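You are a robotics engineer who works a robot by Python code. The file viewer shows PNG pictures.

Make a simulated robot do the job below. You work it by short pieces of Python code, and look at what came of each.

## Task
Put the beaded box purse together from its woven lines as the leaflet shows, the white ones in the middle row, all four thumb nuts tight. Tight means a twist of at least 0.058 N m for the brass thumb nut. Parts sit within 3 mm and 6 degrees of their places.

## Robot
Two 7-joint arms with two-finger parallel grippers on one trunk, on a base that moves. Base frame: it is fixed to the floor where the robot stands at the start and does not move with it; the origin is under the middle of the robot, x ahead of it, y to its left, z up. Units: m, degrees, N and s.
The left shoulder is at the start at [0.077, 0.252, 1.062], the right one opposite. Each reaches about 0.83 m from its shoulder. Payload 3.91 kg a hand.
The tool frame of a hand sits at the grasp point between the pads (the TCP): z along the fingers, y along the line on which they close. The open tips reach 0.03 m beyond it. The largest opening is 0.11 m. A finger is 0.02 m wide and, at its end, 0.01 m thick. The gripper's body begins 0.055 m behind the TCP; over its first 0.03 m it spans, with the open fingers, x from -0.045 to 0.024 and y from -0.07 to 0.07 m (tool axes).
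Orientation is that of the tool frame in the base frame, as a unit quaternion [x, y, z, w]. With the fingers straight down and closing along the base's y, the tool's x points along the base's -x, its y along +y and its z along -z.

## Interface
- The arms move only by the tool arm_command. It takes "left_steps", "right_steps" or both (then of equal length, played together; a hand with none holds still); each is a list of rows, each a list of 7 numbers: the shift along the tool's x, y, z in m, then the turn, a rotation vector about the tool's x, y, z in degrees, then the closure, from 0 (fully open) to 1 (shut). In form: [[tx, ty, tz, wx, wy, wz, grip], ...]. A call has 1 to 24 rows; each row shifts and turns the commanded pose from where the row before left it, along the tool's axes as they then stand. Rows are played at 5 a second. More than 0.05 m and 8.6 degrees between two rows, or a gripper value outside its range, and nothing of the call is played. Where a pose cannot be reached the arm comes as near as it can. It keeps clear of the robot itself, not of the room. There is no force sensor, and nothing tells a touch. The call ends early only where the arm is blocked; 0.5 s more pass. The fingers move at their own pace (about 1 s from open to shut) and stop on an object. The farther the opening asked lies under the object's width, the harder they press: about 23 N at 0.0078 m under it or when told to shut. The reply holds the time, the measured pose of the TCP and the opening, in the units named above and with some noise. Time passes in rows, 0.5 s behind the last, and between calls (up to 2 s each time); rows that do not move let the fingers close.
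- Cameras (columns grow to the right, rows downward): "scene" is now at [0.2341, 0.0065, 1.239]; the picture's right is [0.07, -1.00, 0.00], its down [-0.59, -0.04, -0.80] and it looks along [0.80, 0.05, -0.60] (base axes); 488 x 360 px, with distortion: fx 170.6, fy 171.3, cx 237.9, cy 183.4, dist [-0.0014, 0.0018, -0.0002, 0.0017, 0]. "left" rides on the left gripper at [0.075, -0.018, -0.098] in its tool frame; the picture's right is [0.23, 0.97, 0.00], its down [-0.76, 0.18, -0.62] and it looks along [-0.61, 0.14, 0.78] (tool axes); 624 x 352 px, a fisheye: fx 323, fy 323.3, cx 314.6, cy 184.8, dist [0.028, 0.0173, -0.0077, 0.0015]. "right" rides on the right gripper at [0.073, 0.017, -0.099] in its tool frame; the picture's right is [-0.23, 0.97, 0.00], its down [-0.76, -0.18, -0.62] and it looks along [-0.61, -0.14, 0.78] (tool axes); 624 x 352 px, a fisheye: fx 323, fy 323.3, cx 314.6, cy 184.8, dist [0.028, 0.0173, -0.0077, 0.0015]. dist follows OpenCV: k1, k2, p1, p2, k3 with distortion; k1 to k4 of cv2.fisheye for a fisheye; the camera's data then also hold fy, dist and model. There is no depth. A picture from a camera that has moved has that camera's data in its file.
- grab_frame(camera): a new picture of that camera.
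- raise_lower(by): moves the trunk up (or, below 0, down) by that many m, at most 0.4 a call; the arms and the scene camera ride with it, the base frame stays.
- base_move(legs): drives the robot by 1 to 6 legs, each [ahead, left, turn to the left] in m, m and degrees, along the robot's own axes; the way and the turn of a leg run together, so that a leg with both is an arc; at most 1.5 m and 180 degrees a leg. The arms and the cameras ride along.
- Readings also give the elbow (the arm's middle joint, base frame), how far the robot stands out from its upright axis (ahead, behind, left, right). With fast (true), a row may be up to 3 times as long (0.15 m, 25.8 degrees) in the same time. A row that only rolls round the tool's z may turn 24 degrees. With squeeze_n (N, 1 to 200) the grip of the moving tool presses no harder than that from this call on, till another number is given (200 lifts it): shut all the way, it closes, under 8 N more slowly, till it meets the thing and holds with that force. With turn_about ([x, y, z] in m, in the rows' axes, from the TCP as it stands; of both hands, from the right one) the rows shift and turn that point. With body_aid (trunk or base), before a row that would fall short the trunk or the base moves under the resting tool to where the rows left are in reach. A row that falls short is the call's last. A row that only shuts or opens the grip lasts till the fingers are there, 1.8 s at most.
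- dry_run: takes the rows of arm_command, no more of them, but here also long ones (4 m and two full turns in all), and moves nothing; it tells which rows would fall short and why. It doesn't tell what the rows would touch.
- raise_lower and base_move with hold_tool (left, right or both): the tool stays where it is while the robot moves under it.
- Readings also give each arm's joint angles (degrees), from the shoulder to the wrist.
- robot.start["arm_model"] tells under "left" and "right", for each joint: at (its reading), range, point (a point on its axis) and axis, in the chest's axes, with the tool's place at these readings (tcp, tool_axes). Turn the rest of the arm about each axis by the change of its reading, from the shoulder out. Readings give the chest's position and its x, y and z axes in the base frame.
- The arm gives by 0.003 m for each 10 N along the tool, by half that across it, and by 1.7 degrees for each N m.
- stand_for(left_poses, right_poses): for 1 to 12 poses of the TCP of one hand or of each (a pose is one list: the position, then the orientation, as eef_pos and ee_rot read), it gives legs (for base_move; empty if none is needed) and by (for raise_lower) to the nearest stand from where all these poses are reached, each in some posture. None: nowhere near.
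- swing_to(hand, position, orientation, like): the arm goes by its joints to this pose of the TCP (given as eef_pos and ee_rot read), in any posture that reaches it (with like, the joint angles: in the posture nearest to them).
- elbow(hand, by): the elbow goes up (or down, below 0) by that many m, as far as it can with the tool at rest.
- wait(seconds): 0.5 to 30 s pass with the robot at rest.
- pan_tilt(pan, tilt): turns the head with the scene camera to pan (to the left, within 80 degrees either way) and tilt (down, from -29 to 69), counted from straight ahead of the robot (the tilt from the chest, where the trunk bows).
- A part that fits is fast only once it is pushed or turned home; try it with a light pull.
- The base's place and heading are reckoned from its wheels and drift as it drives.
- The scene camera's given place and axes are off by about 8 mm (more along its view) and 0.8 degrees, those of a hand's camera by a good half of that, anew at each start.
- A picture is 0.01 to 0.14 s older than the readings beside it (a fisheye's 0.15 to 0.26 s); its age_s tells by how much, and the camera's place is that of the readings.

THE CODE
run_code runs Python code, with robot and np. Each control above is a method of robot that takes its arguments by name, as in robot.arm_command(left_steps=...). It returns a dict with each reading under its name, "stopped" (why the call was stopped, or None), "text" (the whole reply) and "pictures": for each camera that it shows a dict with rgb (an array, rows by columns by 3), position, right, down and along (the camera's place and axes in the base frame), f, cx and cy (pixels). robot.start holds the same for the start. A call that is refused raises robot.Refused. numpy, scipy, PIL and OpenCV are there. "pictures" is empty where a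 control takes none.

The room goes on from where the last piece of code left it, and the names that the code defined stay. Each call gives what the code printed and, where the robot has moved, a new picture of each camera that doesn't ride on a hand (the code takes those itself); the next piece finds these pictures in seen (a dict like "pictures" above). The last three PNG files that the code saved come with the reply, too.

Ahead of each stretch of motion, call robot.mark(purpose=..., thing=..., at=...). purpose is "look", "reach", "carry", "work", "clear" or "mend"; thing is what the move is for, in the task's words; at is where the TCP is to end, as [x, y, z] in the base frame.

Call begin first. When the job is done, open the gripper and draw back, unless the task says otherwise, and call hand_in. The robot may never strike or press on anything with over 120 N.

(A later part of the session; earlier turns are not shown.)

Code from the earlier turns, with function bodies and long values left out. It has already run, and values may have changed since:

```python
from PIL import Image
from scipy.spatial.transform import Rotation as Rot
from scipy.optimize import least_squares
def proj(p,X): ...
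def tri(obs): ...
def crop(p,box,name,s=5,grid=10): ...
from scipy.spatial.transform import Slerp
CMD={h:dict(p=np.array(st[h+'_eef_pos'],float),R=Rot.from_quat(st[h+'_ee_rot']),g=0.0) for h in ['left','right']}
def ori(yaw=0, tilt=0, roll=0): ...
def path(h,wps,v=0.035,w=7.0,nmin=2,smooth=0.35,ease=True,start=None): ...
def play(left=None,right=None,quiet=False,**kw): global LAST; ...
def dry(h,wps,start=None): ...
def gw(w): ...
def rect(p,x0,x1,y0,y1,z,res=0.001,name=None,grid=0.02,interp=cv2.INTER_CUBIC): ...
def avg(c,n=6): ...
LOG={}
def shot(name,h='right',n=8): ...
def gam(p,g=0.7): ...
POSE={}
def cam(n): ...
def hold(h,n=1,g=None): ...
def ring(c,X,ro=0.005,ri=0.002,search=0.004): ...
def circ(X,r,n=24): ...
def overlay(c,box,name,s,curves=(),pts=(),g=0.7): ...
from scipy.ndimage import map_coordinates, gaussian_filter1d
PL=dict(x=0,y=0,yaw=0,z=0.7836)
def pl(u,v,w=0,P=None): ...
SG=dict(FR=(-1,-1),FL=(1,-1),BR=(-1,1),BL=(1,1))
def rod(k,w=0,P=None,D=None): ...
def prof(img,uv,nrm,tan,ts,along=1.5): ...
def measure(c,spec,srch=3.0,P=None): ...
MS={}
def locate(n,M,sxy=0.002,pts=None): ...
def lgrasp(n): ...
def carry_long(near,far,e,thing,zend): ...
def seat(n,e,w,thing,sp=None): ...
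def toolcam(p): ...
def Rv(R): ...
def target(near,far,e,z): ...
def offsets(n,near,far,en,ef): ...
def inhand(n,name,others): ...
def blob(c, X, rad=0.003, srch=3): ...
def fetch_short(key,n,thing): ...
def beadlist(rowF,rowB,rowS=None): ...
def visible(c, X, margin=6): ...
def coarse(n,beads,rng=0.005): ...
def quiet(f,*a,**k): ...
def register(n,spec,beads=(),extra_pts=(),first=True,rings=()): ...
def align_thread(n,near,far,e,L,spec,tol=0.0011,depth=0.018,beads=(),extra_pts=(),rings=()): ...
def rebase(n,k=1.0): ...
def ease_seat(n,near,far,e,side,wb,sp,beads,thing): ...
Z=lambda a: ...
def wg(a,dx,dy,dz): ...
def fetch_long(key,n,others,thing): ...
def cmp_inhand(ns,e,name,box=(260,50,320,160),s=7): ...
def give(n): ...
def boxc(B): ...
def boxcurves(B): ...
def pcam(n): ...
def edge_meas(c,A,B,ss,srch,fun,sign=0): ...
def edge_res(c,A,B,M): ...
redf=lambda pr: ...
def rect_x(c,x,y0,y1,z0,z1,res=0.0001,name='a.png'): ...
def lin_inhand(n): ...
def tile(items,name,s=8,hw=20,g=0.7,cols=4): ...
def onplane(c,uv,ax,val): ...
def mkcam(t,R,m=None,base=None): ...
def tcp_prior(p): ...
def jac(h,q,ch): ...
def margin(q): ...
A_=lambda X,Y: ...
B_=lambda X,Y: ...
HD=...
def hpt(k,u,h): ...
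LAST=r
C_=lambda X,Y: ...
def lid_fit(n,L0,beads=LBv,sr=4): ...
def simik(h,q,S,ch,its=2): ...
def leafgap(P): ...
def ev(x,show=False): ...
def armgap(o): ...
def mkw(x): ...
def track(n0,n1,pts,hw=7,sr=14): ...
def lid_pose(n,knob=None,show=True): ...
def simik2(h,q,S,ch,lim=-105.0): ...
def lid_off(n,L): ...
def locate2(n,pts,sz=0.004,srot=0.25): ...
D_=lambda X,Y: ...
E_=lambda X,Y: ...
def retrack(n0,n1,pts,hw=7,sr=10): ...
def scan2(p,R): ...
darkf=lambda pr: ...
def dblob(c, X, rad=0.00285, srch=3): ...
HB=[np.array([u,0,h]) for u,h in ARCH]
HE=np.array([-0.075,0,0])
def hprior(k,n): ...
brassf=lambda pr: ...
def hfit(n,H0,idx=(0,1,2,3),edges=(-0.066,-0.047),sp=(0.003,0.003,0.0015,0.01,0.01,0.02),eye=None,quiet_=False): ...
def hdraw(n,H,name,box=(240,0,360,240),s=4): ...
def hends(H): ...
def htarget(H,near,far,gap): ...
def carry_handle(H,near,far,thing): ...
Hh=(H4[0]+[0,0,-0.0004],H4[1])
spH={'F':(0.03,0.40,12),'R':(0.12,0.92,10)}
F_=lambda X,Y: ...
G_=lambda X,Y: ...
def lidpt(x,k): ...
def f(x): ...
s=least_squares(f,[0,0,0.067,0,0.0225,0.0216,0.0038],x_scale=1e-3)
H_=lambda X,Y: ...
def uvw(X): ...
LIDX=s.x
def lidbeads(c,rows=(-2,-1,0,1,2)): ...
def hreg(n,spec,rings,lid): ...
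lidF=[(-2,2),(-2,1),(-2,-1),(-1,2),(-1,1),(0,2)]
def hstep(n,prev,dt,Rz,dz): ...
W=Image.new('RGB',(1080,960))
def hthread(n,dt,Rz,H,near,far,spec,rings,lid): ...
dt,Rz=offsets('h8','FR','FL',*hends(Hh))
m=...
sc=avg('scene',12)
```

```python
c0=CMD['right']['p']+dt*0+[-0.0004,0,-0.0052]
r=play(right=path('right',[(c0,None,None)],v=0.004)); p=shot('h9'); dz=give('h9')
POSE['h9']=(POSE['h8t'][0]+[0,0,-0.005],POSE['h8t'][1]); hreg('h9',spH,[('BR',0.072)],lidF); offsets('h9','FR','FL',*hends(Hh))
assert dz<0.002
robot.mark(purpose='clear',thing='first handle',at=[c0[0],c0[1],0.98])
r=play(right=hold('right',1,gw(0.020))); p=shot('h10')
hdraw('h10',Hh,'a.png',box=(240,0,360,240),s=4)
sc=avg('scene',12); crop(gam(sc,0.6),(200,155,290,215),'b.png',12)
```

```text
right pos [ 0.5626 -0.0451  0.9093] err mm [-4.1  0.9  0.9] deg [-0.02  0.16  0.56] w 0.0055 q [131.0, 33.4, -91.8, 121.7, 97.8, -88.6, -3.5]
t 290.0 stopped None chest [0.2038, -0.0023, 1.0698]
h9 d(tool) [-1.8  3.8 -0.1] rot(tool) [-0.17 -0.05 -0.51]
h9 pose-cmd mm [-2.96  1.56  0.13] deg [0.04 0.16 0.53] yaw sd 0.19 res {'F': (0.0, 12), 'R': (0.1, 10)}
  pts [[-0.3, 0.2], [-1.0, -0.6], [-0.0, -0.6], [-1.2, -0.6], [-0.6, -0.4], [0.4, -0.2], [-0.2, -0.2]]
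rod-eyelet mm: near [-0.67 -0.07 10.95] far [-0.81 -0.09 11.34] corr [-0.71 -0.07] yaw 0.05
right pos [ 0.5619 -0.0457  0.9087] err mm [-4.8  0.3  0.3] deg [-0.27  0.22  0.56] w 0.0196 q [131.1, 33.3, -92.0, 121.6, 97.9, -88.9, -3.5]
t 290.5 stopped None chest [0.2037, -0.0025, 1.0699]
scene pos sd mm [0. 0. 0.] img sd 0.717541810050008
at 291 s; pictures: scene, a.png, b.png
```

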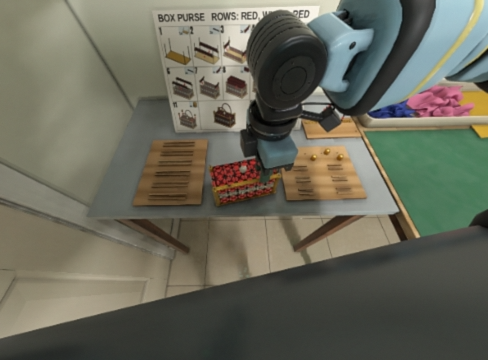

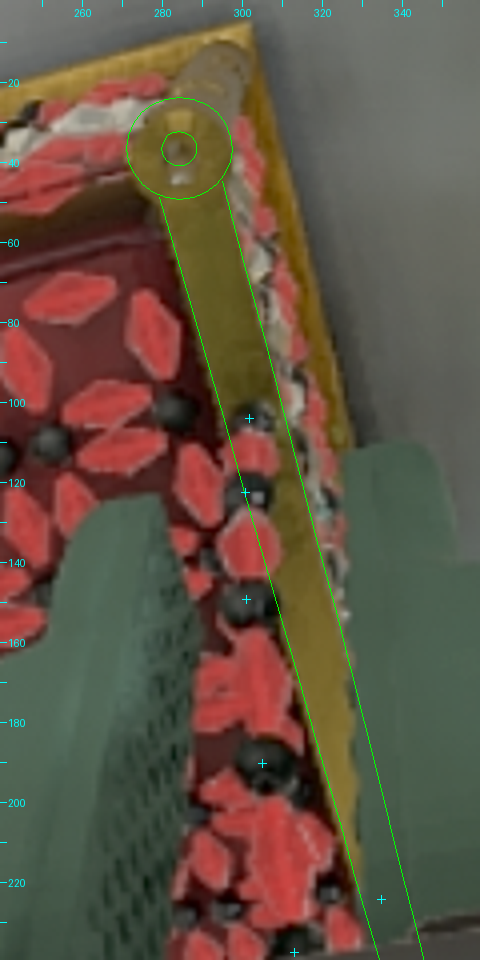

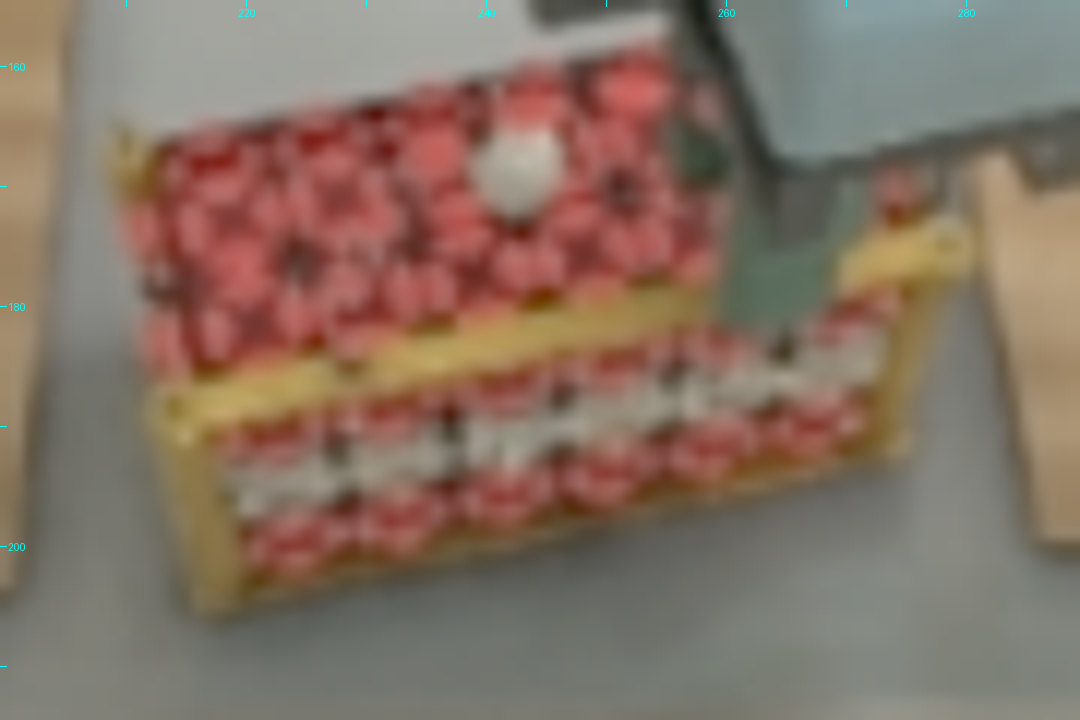

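```python
gH=hpt('back',-0.033,0.050)+[0.0026,-0.001,0]; RH=ori(HD['back']['yaw']-0.3)
c0=CMD['right']['p'].copy(); mid=Slerp([0,1],Rot.concatenate([CMD['right']['R'],RH])); uh=pl(1,0)-pl(0,0)
a=c0-uh*0.036+[0,0,0.016]; b=np.array([gH[0],gH[1],0.905]); u=(b-a)*[1,1,0]; u/=np.linalg.norm(u)
w2=b-u*0.035; w2[2]=0.925
wps=[(a,None,None),(w2,mid(0.9),gw(0.020)),(b,RH,None),(gH+[0,0,0.02],None,None),(gH,None,None)]
dry('right',wps); robot.mark(purpose='reach',thing='second handle',at=gH.tolist())
r=play(right=path('right',wps,v=0.03,w=8,smooth=0.2)); p=shot('i1')
H1=hfit('i1',hprior('back','i1'),idx=(0,1,2,3)); hdraw('i1',H1,'a.png')
yo=(H1[0]+H1[1].apply(HB[2]))[1]; print('y off',yo)
sc=avg('scene',12); crop(gam(sc,0.6),(200,140,290,215),'b.png',11)
```

```text
every row is in reach
right pos [ 0.8238 -0.3417  0.8372] err mm [-4.   3.2 -0.3] deg [-0.32  0.16  0.44] w 0.0196 q [121.6, 50.3, -94.8, 65.1, 91.6, -85.1, -65.4]
t 294.6 stopped None chest [0.2026, -0.002, 1.0701]
i1 near [41.61 -1.05 49.57] far [-108.39   -1.52   49.89] apex [-33.55  -1.21 -23.17] res [ 0.1  0.7  1.2  0.7 -0.1 -1.4 -0.2  0.1 -0.1 -0.5 -0.5 -0.8  0.7 -0.4 -0.3  0.8  0.6  0.7  0.3 -0.2  0.2 -0.2]
y off -0.001120137436775639
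scene pos sd mm [0. 0. 0.] img sd 0.7184053395972216
at 295 s; pictures: scene, a.png, b.png
```

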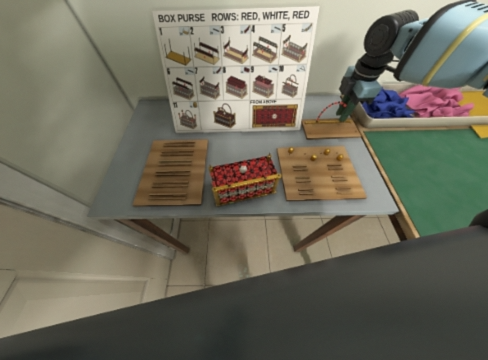

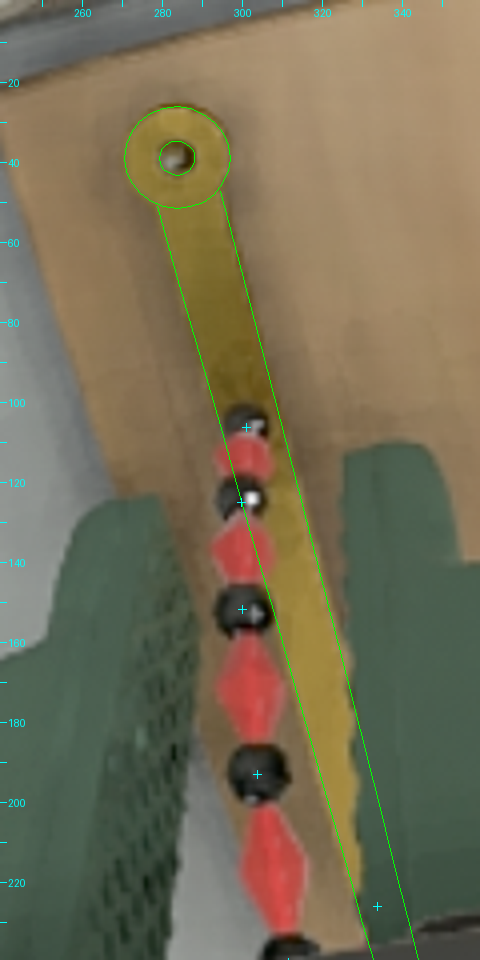

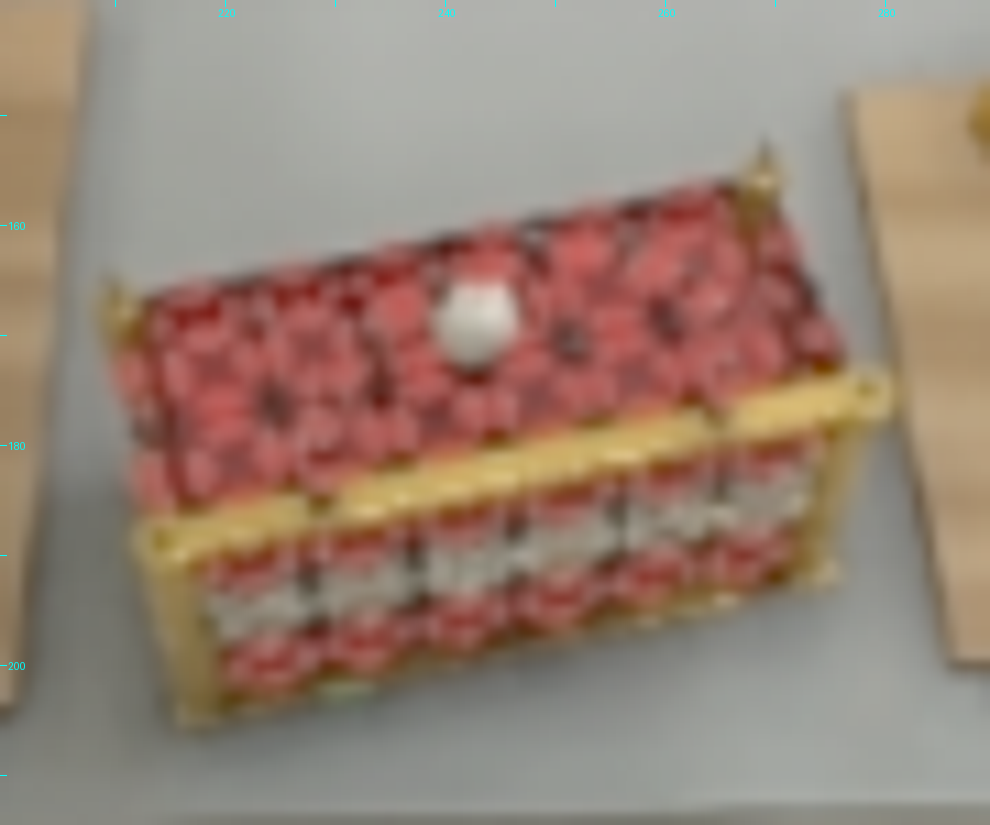

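```python
R=CMD['right']['R']; c0=CMD['right']['p']+R.apply([0,-0.0007,0])
r=play(right=[(c0,R,gw(0.016)),(c0,R,1.0)]); p=shot('i3'); H3=hfit('i3',(H1[0]+[0,0.0006,0],H1[1]),idx=(0,1))
robot.mark(purpose='carry',thing='second handle',at=(CMD['right']['p']+[0,0,0.018]).tolist())
r=play(right=hold('right',1)+path('right',[(CMD['right']['p']+[0,0,0.018],None,None)],v=0.007)); p=shot('i4'); H4=hfit('i4',H3,idx=(0,1))
W=Image.new('RGB',(960,960))
for k,(n,H) in enumerate((('i3',H3),('i4',H4))): W.paste(hdraw(n,H,'a.png'),(k*480,0))
W.save('a.png')
```

```text
right pos [ 0.8247 -0.3425  0.8377] err mm [-3.8  2.4  0.2] deg [-0.32  0.16  0.44] w 0.0056 q [121.5, 50.2, -94.8, 64.7, 91.6, -85.1, -65.6]
t 295.3 stopped None chest [0.2027, -0.0021, 1.0701]
i3 near [41.8  -0.45 49.92] far [-108.2    -1.09   50.04] apex [-33.26  -0.96 -22.92] res [-0.   0.   0.4  0.1  0.  -0.2 -0.5 -0.6 -0.4  0.4  0.3  0.9  0.5  0.8  0.2  0.1 -0.4 -0.1]
right pos [ 0.8264 -0.3438  0.8557] err mm [-2.1  1.1  0.2] deg [-0.32  0.16  0.44] w 0.0056 q [123.0, 50.4, -94.0, 64.9, 91.6, -87.3, -65.6]
t 296.8 stopped None chest [0.2027, -0.0021, 1.0701]
i4 near [41.73 -0.53 50.42] far [-108.27   -1.11   50.88] apex [-33.49  -0.94 -22.25] res [-0.2  1.1 -0.2 -0.5 -0.3 -0.   0.1 -0.1  0.8  0.1  0.5  0.6 -0.4  0.2 -1.  -0.4 -1.  -1.2]
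at 297 s; pictures: scene, a.png
```

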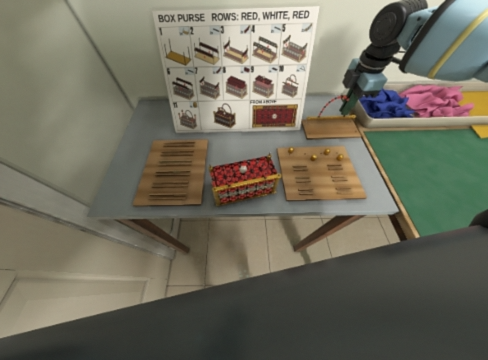

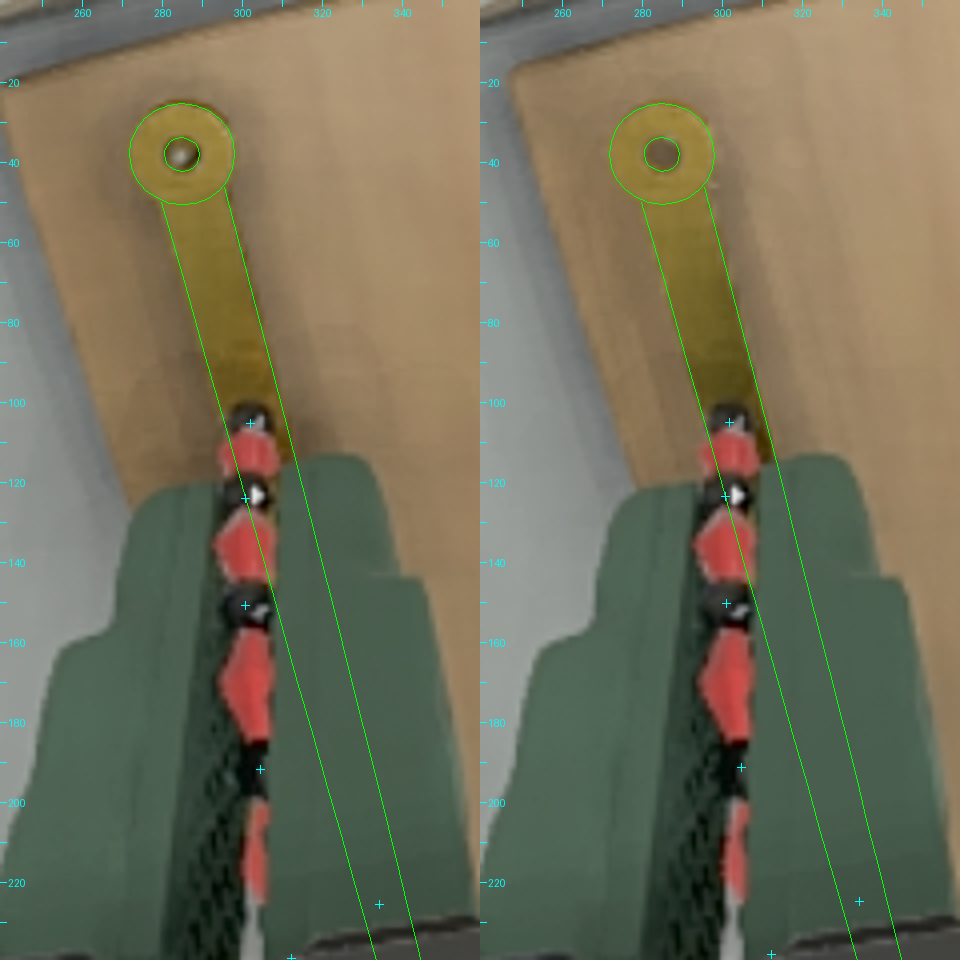

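```python
Rfix=Rot.from_euler('z',-0.1,degrees=True); e0=H4[0]+H4[1].apply(HE); Hh=(e0+Rfix.apply(H4[0]-e0)+[0,0,-0.0004],Rfix*H4[1]); print(hends(Hh))
t,R=htarget(Hh,'BR','BL',0.005); t=t+[0.002,0.0,0.001]; R=Rot.from_euler('z',-0.5,degrees=True)*R
c0=CMD['right']['p'].copy(); mid=Slerp([0,1],Rot.concatenate([CMD['right']['R'],R])); d=t-c0; d[2]=0
robot.mark(purpose='carry',thing='second handle',at=(t-[0,0,0.017]).tolist())
w0=c0+d*0.08+[-0.008,0,0]; w0[2]=0.89; w1=c0+d*0.35; w1[2]=0.938; w2=c0+d*0.93; w2[2]=0.94
wps=[(w0,None,None),(w1,mid(0.35),None),(w2,R,None),(t,None,None)]; dry('right',wps)
r=play(right=path('right',wps,v=0.028,w=6,smooth=0.3)); p=shot('i5')
overlay(pcam('i5'),(200,0,480,260),'a.png',4,[circ(rod(k,0.075),0.006) for k in SG],[rod(k,0.083) for k in SG]+[x for k,x in lidbeads(None)],g=0.7)
hdraw('i5',Hh,'b.png',box=(250,0,340,160),s=6)
```

```text
(array([ 0.0417, -0.0005,  0.053 ]), array([-0.1083, -0.0008,  0.0535]))
every row is in reach
right pos [ 0.6236 -0.0301  0.9271] err mm [-4.1  2.5  0.5] deg [-0.05  0.48  0.51] w 0.0056 q [131.1, 30.1, -91.1, 107.7, 98.7, -90.9, -14.1]
t 300.4 stopped None chest [0.2016, -0.0019, 1.0721]
at 300 s; pictures: scene, a.png, b.png
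```

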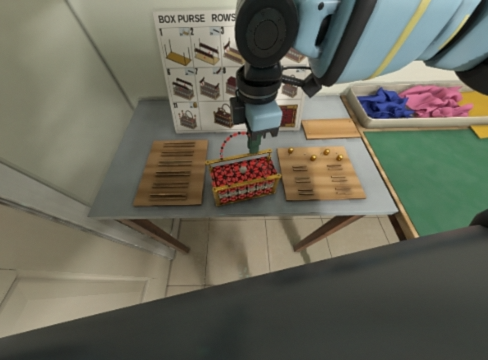

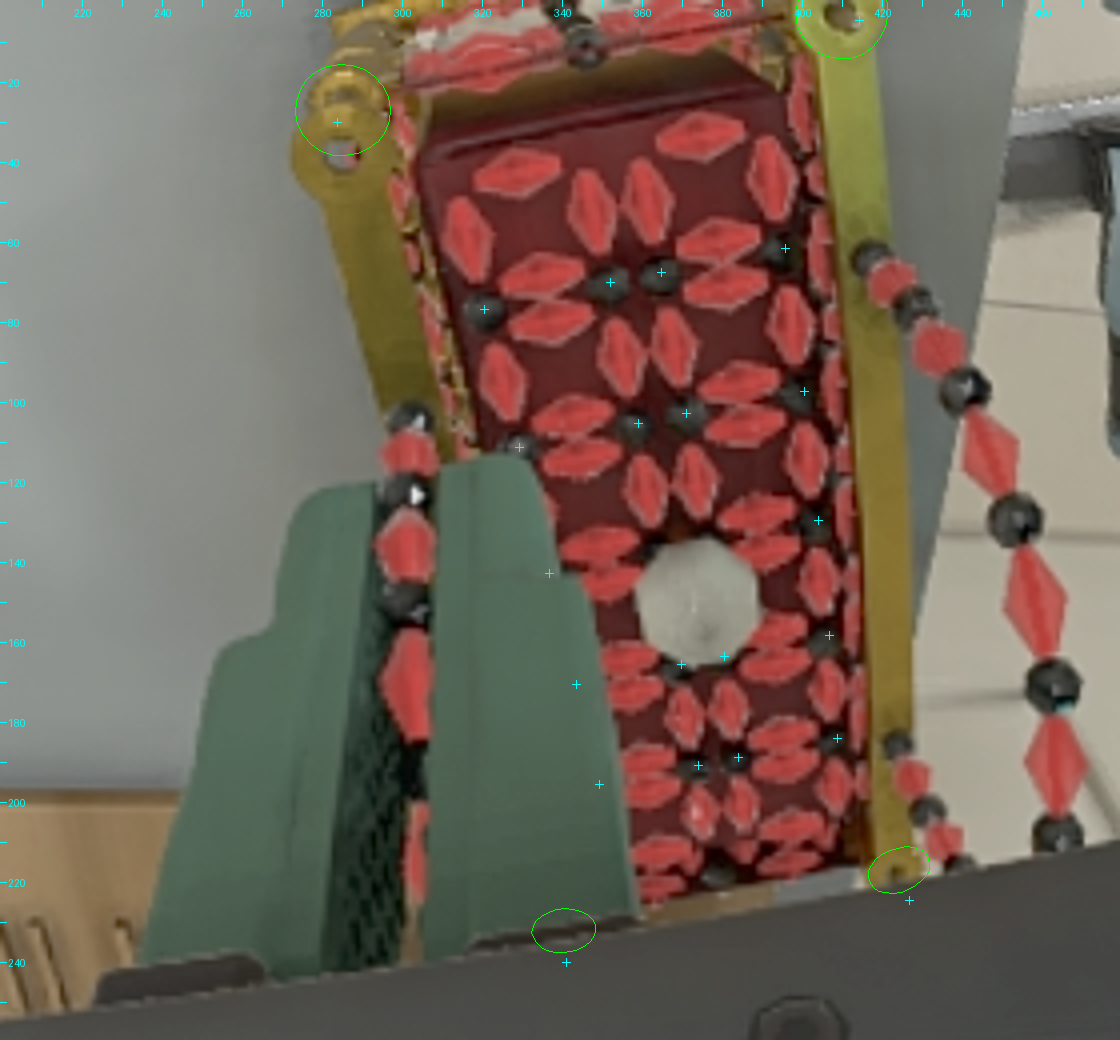

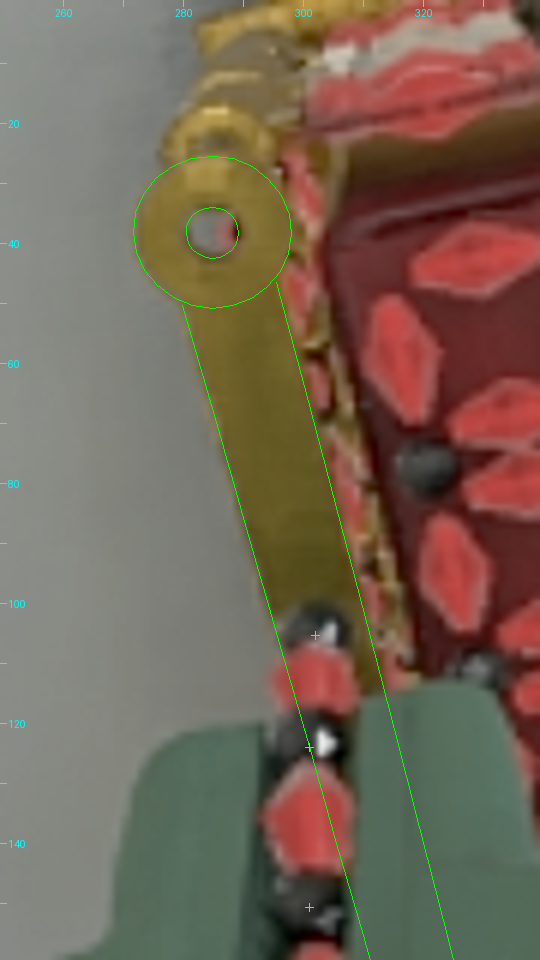

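```python
lidB=[(-2,2),(-2,1),(-2,-1),(-2,-2),(-1,1),(-1,-1),(-1,-2),(0,-2),(1,-2),(2,1),(2,-1),(2,-2)]
def hregB(n):
    for it in range(3):
        c=cam(n); pts=[(lidpt(LIDX,k),dblob(c,lidpt(LIDX,k),0.003,srch=4 if it==0 else 1.5),1.0) for k in lidB]
        pts+=[(pl(u,-0.032,0.075+0.0045),dblob(c,pl(u,-0.032,0.0795),srch=3),1.0) for u in (-0.042,0.042)]
        (quiet if it<2 else lambda f,*a,**k:f(*a,**k))(locate,n,[],pts=pts,sxy=0.004)
hregB('i5'); dt,Rz=offsets('i5','BR','BL',*hends(Hh))
hstep('i6','i5',dt,Rz,-0.004); hregB('i6'); dt,Rz=offsets('i6','BR','BL',*hends(Hh))
overlay(cam('i6'),(260,0,440,235),'a.png',5,[circ(rod(k,0.075),0.006) for k in ('FR','FL')]+[circ(rod('BR',0.072),0.005)]+[np.linspace(pl(-0.07,v,0.075),pl(0.07,v,0.075),12) for v in (-0.036,-0.028)],[rod(k,0.0835) for k in SG],g=0.7)
sc=avg('scene',12); crop(gam(sc,0.6),(200,140,290,200),'b.png',12)
```

```text
i5 pose-cmd mm [-3.11  1.5   0.73] deg [-0.06  0.35  0.36] yaw sd 0.23 res {}
  pts [[-1.2, -0.0], [0.0, -0.6], [-1.2, -0.2], [0.2, -0.4], [0.2, -0.4], [-1.2, -0.2], [0.2, -0.6], [0.0, -0.2], [0.4, -0.2], [0.4, -0.0], [-0.2, -0.0], [0.2, -0.2], [1.4, 2.0], [0.8, 1.6]]
rod-eyelet mm: near [ 1.53 -1.42 -7.68] far [ 1.16 -1.5  -7.25] corr [ 1.43 -1.44] yaw 0.14
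right pos [ 0.6248 -0.0333  0.9224] err mm [-4.3  0.7 -0.2] deg [-0.05  0.48  0.37] w 0.0056 q [130.7, 30.6, -91.3, 107.8, 98.3, -90.7, -14.6]
t 301.3 stopped None chest [0.2016, -0.0019, 1.0722]
i6 pose-cmd mm [-3.27  1.47  0.5 ] deg [-0.03  0.36  0.25] yaw sd 0.23 res {}
  pts [[-1.2, -0.2], [0.2, -0.6], [-1.4, -0.2], [-0.0, -0.8], [0.6, -0.2], [-1.2, -0.2], [0.2, -0.8], [0.4, -0.2], [0.4, -0.0], [0.2, 0.2], [-0.2, 0.2], [0.2, 0.0], [1.4, 2.0], [0.7, 1.6]]
rod-eyelet mm: near [ 0.25  0.02 -3.42] far [-0.02 -0.03 -3.07] corr [0.18 0.  ] yaw 0.11
scene pos sd mm [0. 0. 0.] img sd 0.7178153809380591
at 301 s; pictures: scene, a.png, b.png
```

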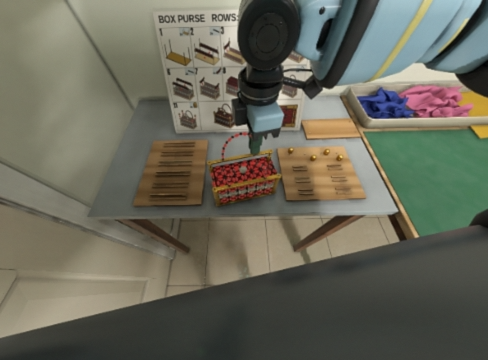

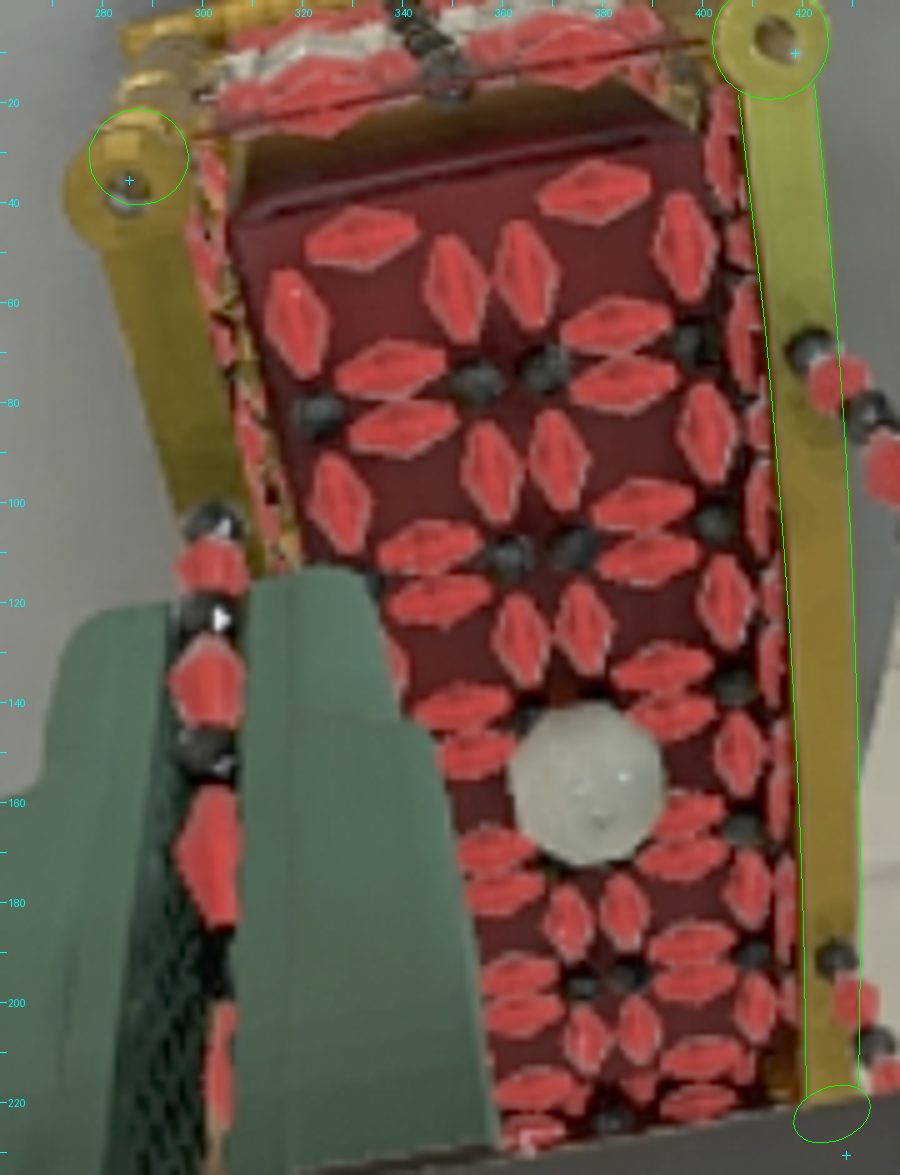

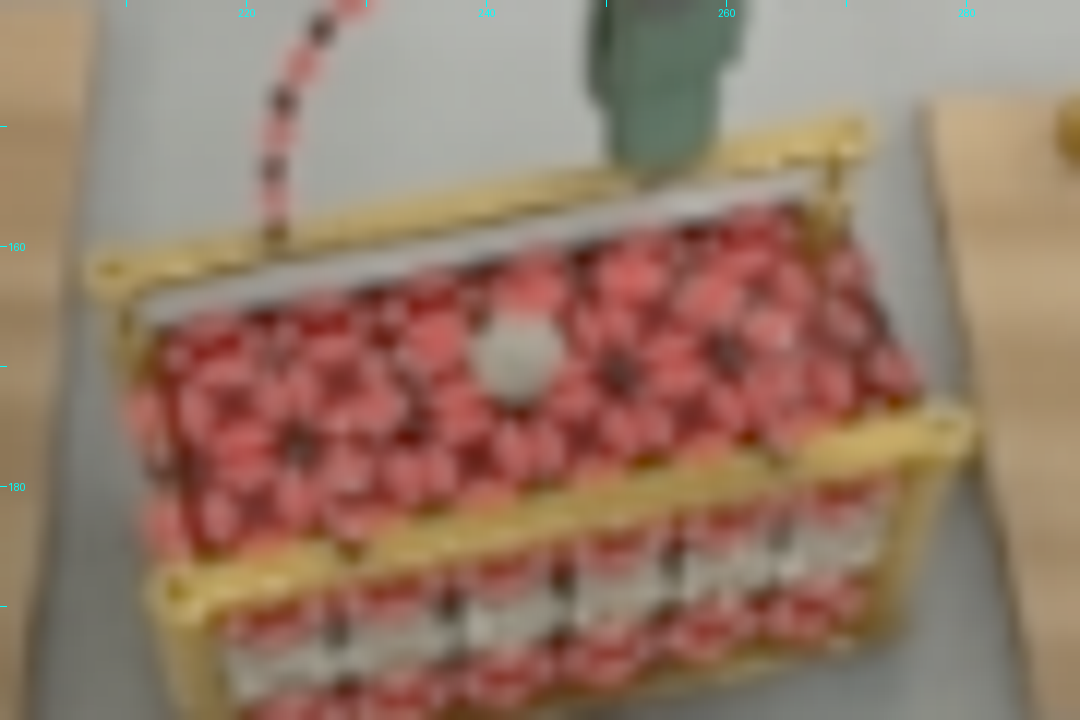

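```python
c0=CMD['right']['p']+dt*0.8; c1=c0+[0,0,-0.0092]; R=Rz*CMD['right']['R']
play(right=path('right',[(c1,R,None)],v=0.004,smooth=0.1)); shot('i7'); dz=give('i7')
POSE['i7']=(POSE['i6'][0]+[0,0,-0.009],POSE['i6'][1]); hregB('i7'); dt,Rz=offsets('i7','BR','BL',*hends(Hh))
t,Rr=POSE['i7']; en,ef=hends(Hh); wn=(t+Rr.apply(en))[2]-PL['z']; print('w near',wn)
hdraw('i7',Hh,'a.png',box=(250,0,340,160),s=6)
sc=avg('scene',12); crop(gam(sc,0.6),(200,140,290,200),'b.png',12)
```

```text
right pos [ 0.625  -0.0314  0.9136] err mm [-4.2  2.6  0.2] deg [0.04 0.41 0.26] w 0.0056 q [129.9, 30.7, -91.7, 108.0, 97.2, -90.0, -14.5]
t 302.3 stopped None chest [0.2016, -0.0019, 1.0722]
i7 d(tool) [-2.5  3.4 -0.7] rot(tool) [-0.4  -0.07 -0.23]
i7 pose-cmd mm [-3.33  1.29  1.41] deg [0.03 0.32 0.16] yaw sd 0.22 res {}
  pts [[-1.1, -0.2], [0.1, -0.8], [-1.3, -0.2], [0.1, -1.0], [0.2, -0.4], [-1.0, -0.0], [0.0, -0.8], [0.4, -0.2], [0.4, 0.0], [0.4, 0.4], [-0.2, 0.4], [0.4, 0.2], [1.5, 2.0], [0.6, 1.8]]
rod-eyelet mm: near [0.13 0.13 4.91] far [-0.09  0.09  5.12] corr [0.07 0.12] yaw 0.08
w near 0.07809154083368597
scene pos sd mm [0. 0. 0.] img sd 0.718090515409857
at 302 s; pictures: scene, a.png, b.png
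```

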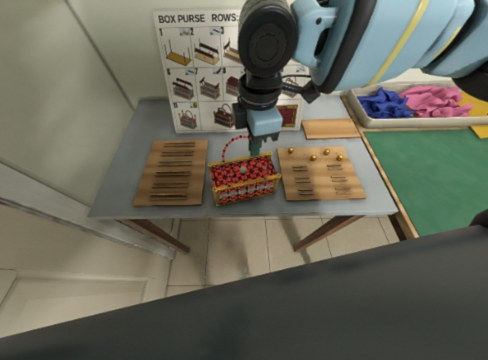

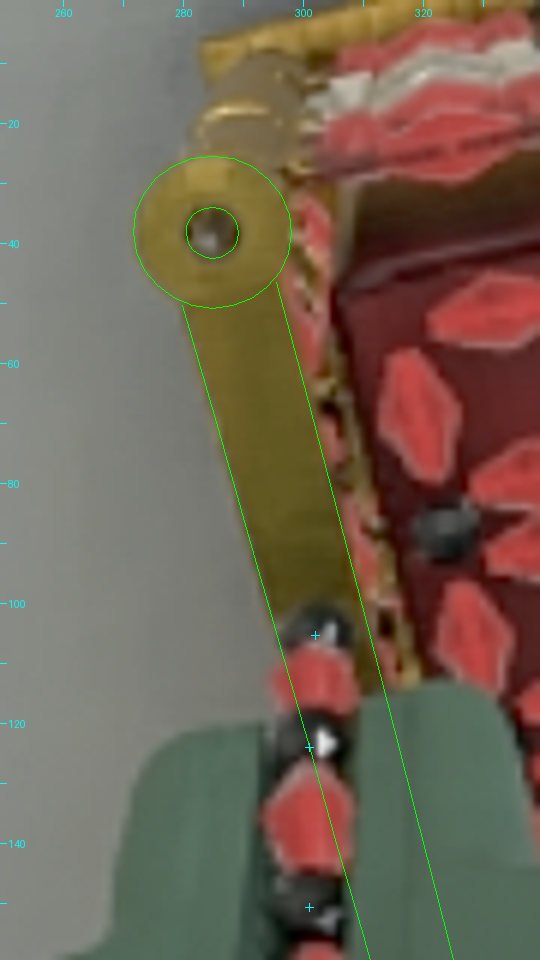

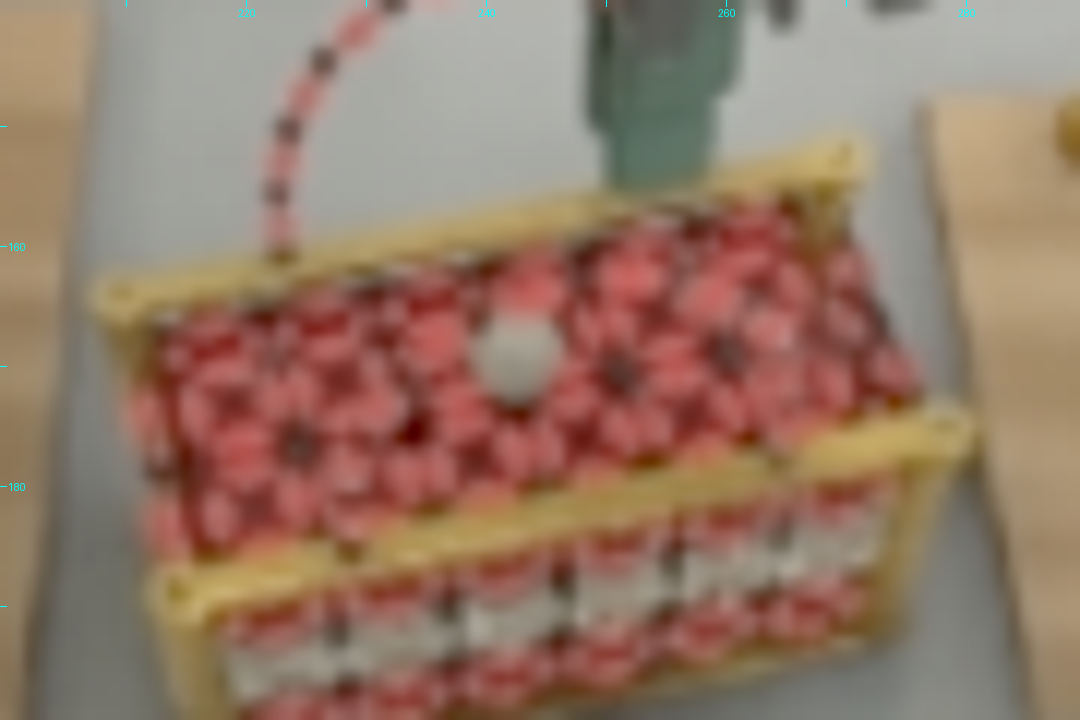

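```python
c0=CMD['right']['p']+[0,0,-0.0055]
r=play(right=path('right',[(c0,None,None)],v=0.004)); p=shot('i8'); dz=give('i8'); assert dz<0.0025
robot.mark(purpose='clear',thing='second handle',at=[c0[0],c0[1]-0.04,0.925])
r=play(right=hold('right',1,gw(0.020))); p=shot('i9'); POSE['i9']=(POSE['i7'][0]+[0,0,-0.005],POSE['i7'][1]); hregB('i9')
hdraw('i9',Hh,'a.png',box=(240,0,480,240),s=4)
NUT=[np.array(x) for x in [(0.6667,-0.295),(0.6892,-0.2636),(0.6688,-0.2188),(0.7007,-0.1588)]]
cand=[]
for n in LOG:
    if LOG[n].get('hand')!='right': continue
    c=pcam(n)
    for k,x in enumerate(NUT):
        X=np.r_[x,0.795]
        if visible(c,X,14): cand.append((np.linalg.norm(c['position']-X),n,k,np.round(proj(c,X)[0]),round(np.degrees(np.arccos((c['position']-X)[2]/np.linalg.norm(c['position']-X))))))
for x in sorted(cand,key=lambda a:a[0])[:25]: print(x)
```

```text
right pos [ 0.6254 -0.0333  0.9076] err mm [-3.8  0.7 -0.3] deg [0.04 0.41 0.26] w 0.0056 q [129.3, 30.7, -92.0, 108.1, 96.6, -89.6, -14.5]
t 303.2 stopped None chest [0.2016, -0.0019, 1.0722]
i8 d(tool) [-1.9  3.6 -0.5] rot(tool) [-0.37 -0.1  -0.21]
right pos [ 0.6253 -0.0333  0.9075] err mm [-3.9  0.7 -0.4] deg [0.04 0.41 0.26] w 0.0194 q [129.2, 30.7, -92.0, 108.1, 96.6, -89.6, -14.5]
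t 303.7 stopped None chest [0.2015, -0.0019, 1.0722]
i9 pose-cmd mm [-3.05  0.96  0.83] deg [0.02 0.28 0.16] yaw sd 0.22 res {}
  pts [[-1.2, 0.0], [0.4, -0.6], [-1.2, -0.0], [0.2, -0.8], [0.6, -0.2], [-0.8, 0.0], [0.2, -1.0], [0.2, -0.2], [0.0, -0.4], [0.4, 0.6], [-0.2, -0.2], [0.0, -0.2], [1.2, 2.2], [0.6, 1.2]]
(np.float64(0.13800707478925664), 'e1b', 2, array([206.,  54.]), 24)
(np.float64(0.13812731298119385), 'e10', 2, array([206.,  54.]), 24)
(np.float64(0.13812731298119385), 'e1a', 2, array([206.,  54.]), 24)
(np.float64(0.14521954314226013), 'a10', 0, array([227., 103.]), 28)
(np.float64(0.14521954314226013), 'a1a', 0, array([227., 103.]), 28)
(np.float64(0.14530147901680288), 'a1b', 0, array([227., 103.]), 28)
(np.float64(0.1553482802060777), 'e1c', 2, array([217.,  43.]), 21)
(np.float64(0.15710581287848693), 'Ta', 2, array([134.,  82.]), 36)
(np.float64(0.15717406713173043), 'Tb', 2, array([134.,  81.]), 36)
(np.float64(0.16150393975866922), 'f1b', 0, array([157., 126.]), 38)
(np.float64(0.1615204381971905), 'a1c', 0, array([236.,  88.]), 25)
(np.float64(0.1616041467230542), 'f10', 0, array([157., 125.]), 38)
(np.float64(0.1616041467230542), 'f1a', 0, array([157., 125.]), 38)
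(np.float64(0.16649857067012974), 'a10', 1, array([210., 170.]), 40)
(np.float64(0.16649857067012974), 'a1a', 1, array([210., 170.]), 40)
(np.float64(0.16657896186580443), 'a1b', 1, array([210., 170.]), 40)
(np.float64(0.1717501880306916), 'e1b', 3, array([196., 183.]), 43)
(np.float64(0.17186390733169815), 'e10', 3, array([197., 183.]), 43)
(np.float64(0.17186390733169815), 'e1a', 3, array([197., 183.]), 43)
(np.float64(0.17216345518537698), 'Tc', 2, array([149.,  66.]), 32)
(np.float64(0.1760008072939355), 'f1c', 0, array([170., 108.]), 34)
(np.float64(0.1794447533299151), 'Qx', 2, array([ 74., 109.]), 46)
(np.float64(0.18089900851069188), 'a1c', 1, array([219., 150.]), 36)
(np.float64(0.18090722971364057), 'Qa', 2, array([ 78., 102.]), 45)
(np.float64(0.18099769925852577), 'Qb', 2, array([ 78., 102.]), 45)
at 304 s; pictures: scene, a.png
```

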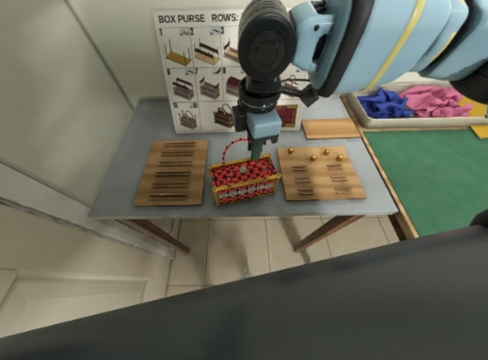

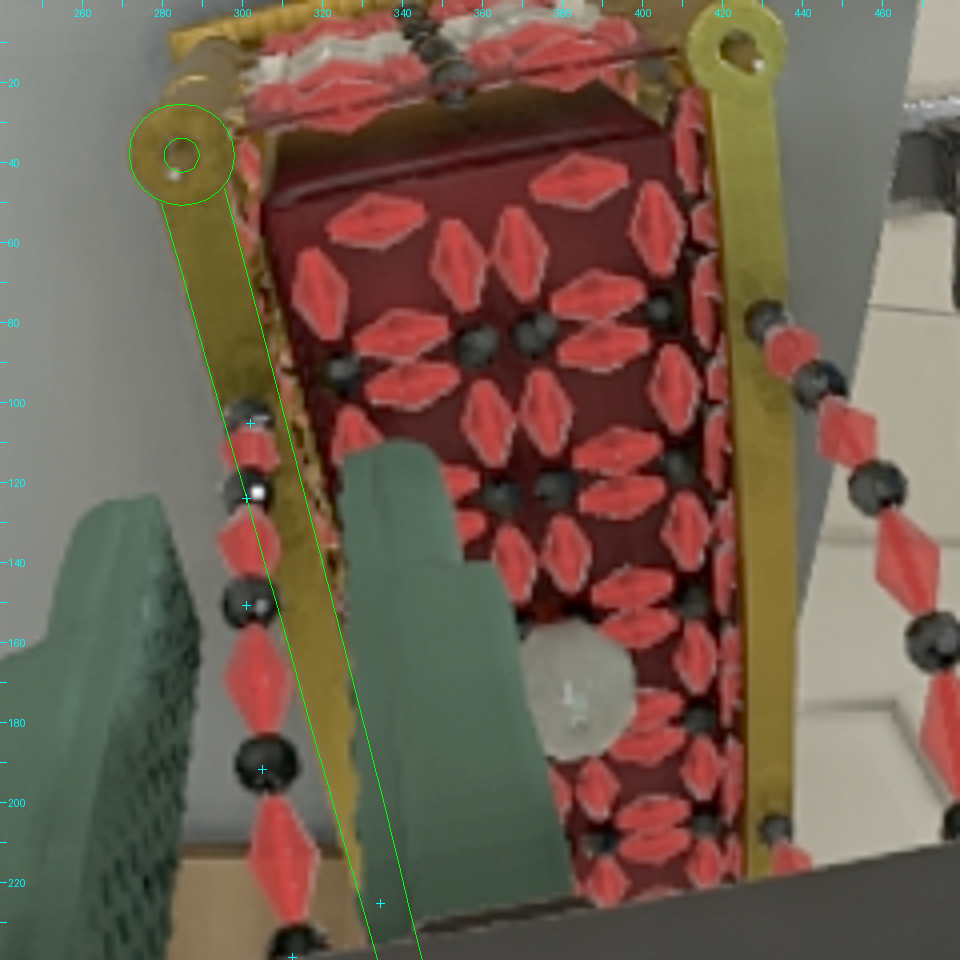

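```python
def nutcurves(x,y,r=0.00675,z0=0.7845,hc=0.015,hd=0.0065):
    return [circ(np.array([x,y,z0]),r),circ(np.array([x,y,z0+hc]),r),circ(np.array([x,y,z0+hc+hd*0.7]),r*0.71)]
items=[('e1b',2),('a1a',0),('Ta',2),('f1b',0),('a1a',1),('e1b',3),('Qa',2),('h1',0)]
ims=[]
for n,k in items:
    c=pcam(n); u,v=proj(c,np.r_[NUT[k],0.795])[0]; ims.append(overlay(c,(int(u)-26,int(v)-26,int(u)+26,int(v)+26),'a.png',6,[] ,[np.r_[NUT[k],0.7845],np.r_[NUT[k],0.806]],g=0.8))
W=Image.new('RGB',(312*4,312*2))
for k,i in enumerate(ims): W.paste(i,((k%4)*312,(k//4)*312))
W.save('a.png')
```

```text
at 304 s; pictures: a.png
```

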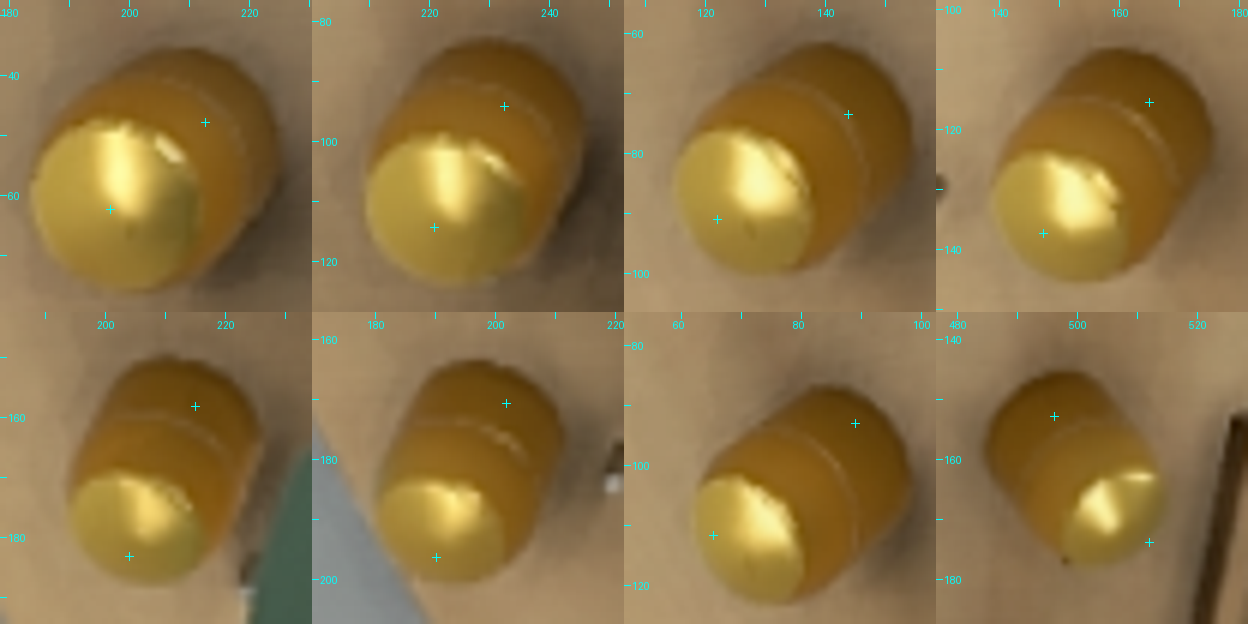

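```python
from scipy.spatial import ConvexHull
TH=np.linspace(0,2*np.pi,48,endpoint=False); UC=np.c_[np.cos(TH),np.sin(TH),0*TH]
def nutpts(b,r,h,rc,hc,R=None):
    P=np.r_[UC*r,UC*r+[0,0,h],UC*rc+[0,0,hc]]; return np.array(b)+(P if R is None else R.apply(P))
satf=lambda pr:(pr[:,0]-pr[:,2])/(pr[:,0]+pr[:,2]+1)
def sil_meas(c,P,srch,angs=np.arange(0,360,12),fun=satf):
    uv=proj(c,P); M=[]
    for a in np.radians(angs):
        nr=np.array([np.cos(a),np.sin(a)]); q=uv[(uv@nr).argmax()]; ts=np.arange(-srch-4,srch+4.01,0.1)
        pr=prof(c['rgb'],q,nr,np.array([-nr[1],nr[0]])*0.4,ts); g=-gaussian_filter1d(fun(pr),6,order=1); g=np.where(abs(ts)<=srch,g,0); i=g.argmax()
        if abs(ts[i])<srch-0.15: M.append((nr,(q+ts[i]*nr)@nr,g[i]))
    return M
def sil_res(c,P,M):
    uv=proj(c,P); N=np.array([m[0] for m in M]); return (uv@N.T).max(0)-np.array([m[1] for m in M])
views=[('e1b',2),('e1c',2),('Ta',2),('Qa',2),('a1a',0),('f1b',0),('a1c',0),('h1',0),('h0',0),('a1a',1),('a1c',1),('f1c',1),('e1b',3),('e1c',3),('e3',0),('e3',1),('e3',2),('e3',3),('R1',0),('R1',1),('R1',2),('R1',3)]
CM={n:pcam(n) for n,k in views}
x=np.r_[np.array(NUT).ravel()+0.0005,0.0068,0.7845,0.017,0.0055,0.0185]
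for sr in (5,2.5,1.5):
    MM=[sil_meas(CM[n],nutpts([x[2*k],x[2*k+1],x[9]],x[8],x[10],x[11],x[12]),sr) for n,k in views]
    def f(x): return np.r_[np.concatenate([sil_res(CM[n],nutpts([x[2*k],x[2*k+1],x[9]],x[8],x[10],x[11],x[12]),M) for (n,k),M in zip(views,MM) if M]),(x[11]-0.0057)/0.0003,(x[12]-x[10]-0.0012)/0.0003]
    s=least_squares(f,x,x_scale=1e-3,loss='soft_l1'); x=s.x; print(np.round(x*1e3,1),np.sqrt((s.fun**2).mean()))
NUT=[x[2*k:2*k+2].copy() for k in range(4)]; ND=dict(r=x[8],z0=x[9],h=x[10],rc=x[11],hc=x[12])
print(tri([(pcam('e1b'),(201.3,66)),(pcam('Ta'),(128.5,93.8))]))
ims=[]
for n,k in items:
    c=pcam(n); b=np.r_[NUT[k],ND['z0']]; u,v=proj(c,b+[0,0,0.01])[0]; ims.append(overlay(c,(int(u)-26,int(v)-26,int(u)+26,int(v)+26),'a.png',6,[circ(b,ND['r']),circ(b+[0,0,ND['h']],ND['r']),circ(b+[0,0,ND['hc']],ND['rc'])],[],g=0.8))
W=Image.new('RGB',(312*4,312*2))
for k,i in enumerate(ims): W.paste(i,((k%4)*312,(k//4)*312))
W.save('a.png')
```

```text
[ 667.7 -294.5  690.7 -263.   669.9 -217.9  702.5 -157.3    6.7  785.9   13.4    5.9   14.9] 0.8865507826443213
[ 667.7 -294.5  690.7 -263.   669.9 -217.9  702.4 -157.3    6.8  786.    13.     6.    14.6] 0.7373676391214623
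[ 667.7 -294.4  690.6 -263.1  669.9 -218.   702.5 -157.4    6.8  786.    13.     5.9   14.7] 0.5598052758653701
(array([ 0.6695, -0.2159,  0.8018]), [array([0.1, 0.3]), array([-0.1, -0.3])])
at 304 s; pictures: a.png
```

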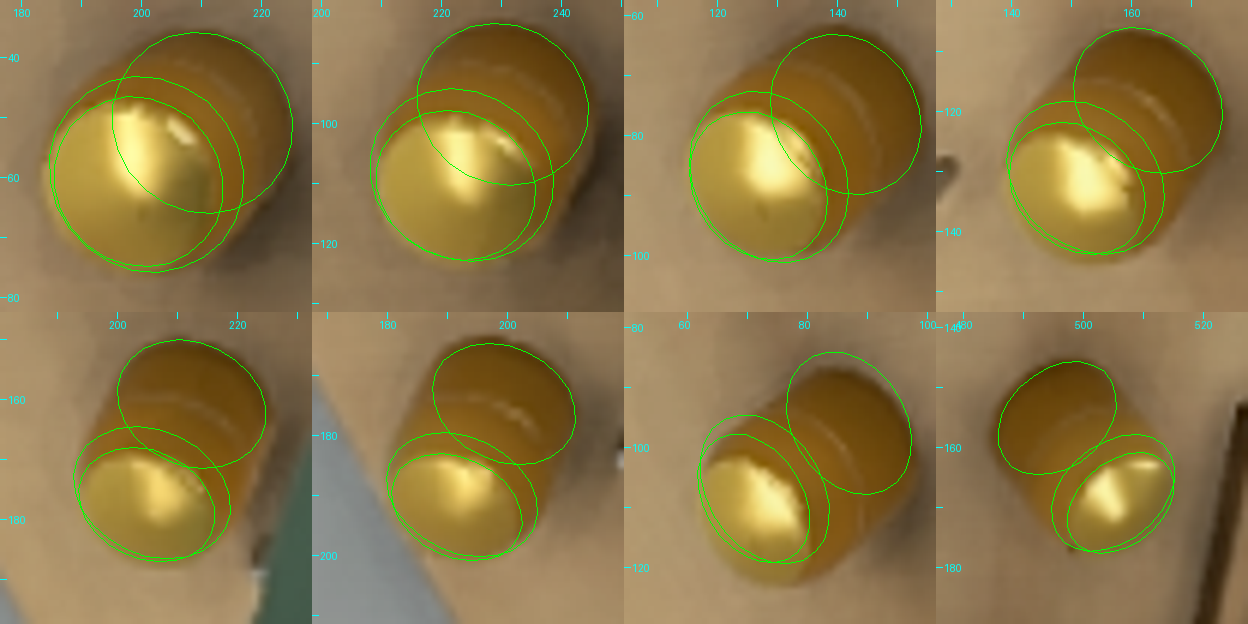

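```python
ND.update(r=0.0069,h=0.0135,hc=0.015,rc=0.0058)
W=Image.new('RGB',(1000,800))
W.paste(rect(gam(pcam('e3'),0.8),0.625,0.725,-0.33,-0.13,0.786,res=0.00025),(0,0)); W.paste(rect(gam(pcam('R1'),0.8),0.625,0.725,-0.33,-0.13,0.786,res=0.00025),(0,400)); W.save('a.png')
print(LAST['text'])
```

```text
time: 303.7
left_eef_pos: [0.7276, 0.0994, 1.3203]
left_ee_rot: [0.352, 0.848, -0.149, 0.367]
left_width: 0.0278
left_joint angles: [144.1, 3.4, -39.0, 52.8, 76.8, -97.4, -1.7]
left_elbow: [0.471, 0.3017, 1.2043]
right_eef_pos: [0.6253, -0.0333, 0.9075]
right_ee_rot: [0.775, -0.632, -0.003, 0.002]
right_width: 0.0194
right_joint angles: [129.2, 30.7, -92.0, 108.1, 96.6, -89.6, -14.5]
right_elbow: [0.5803, -0.3392, 1.0978]
right joints allow a turn about the tool's z of: [190.0, -150.0]
trunk travel left (down, up): [-0.322, 0.193]
robot x, y, heading: [0.1425, -0.0171, 9.8]
stands out: [0.631, 0.312, 0.331, 0.456]
chest position: [0.2015, -0.0019, 1.0722]
chest axes: [[0.8329, 0.1438, -0.5345], [-0.1702, 0.9854, 0.0], [0.5267, 0.0909, 0.8452]]
head pan, tilt: [-11.9, 60.0]
at 304 s; pictures: a.png
```

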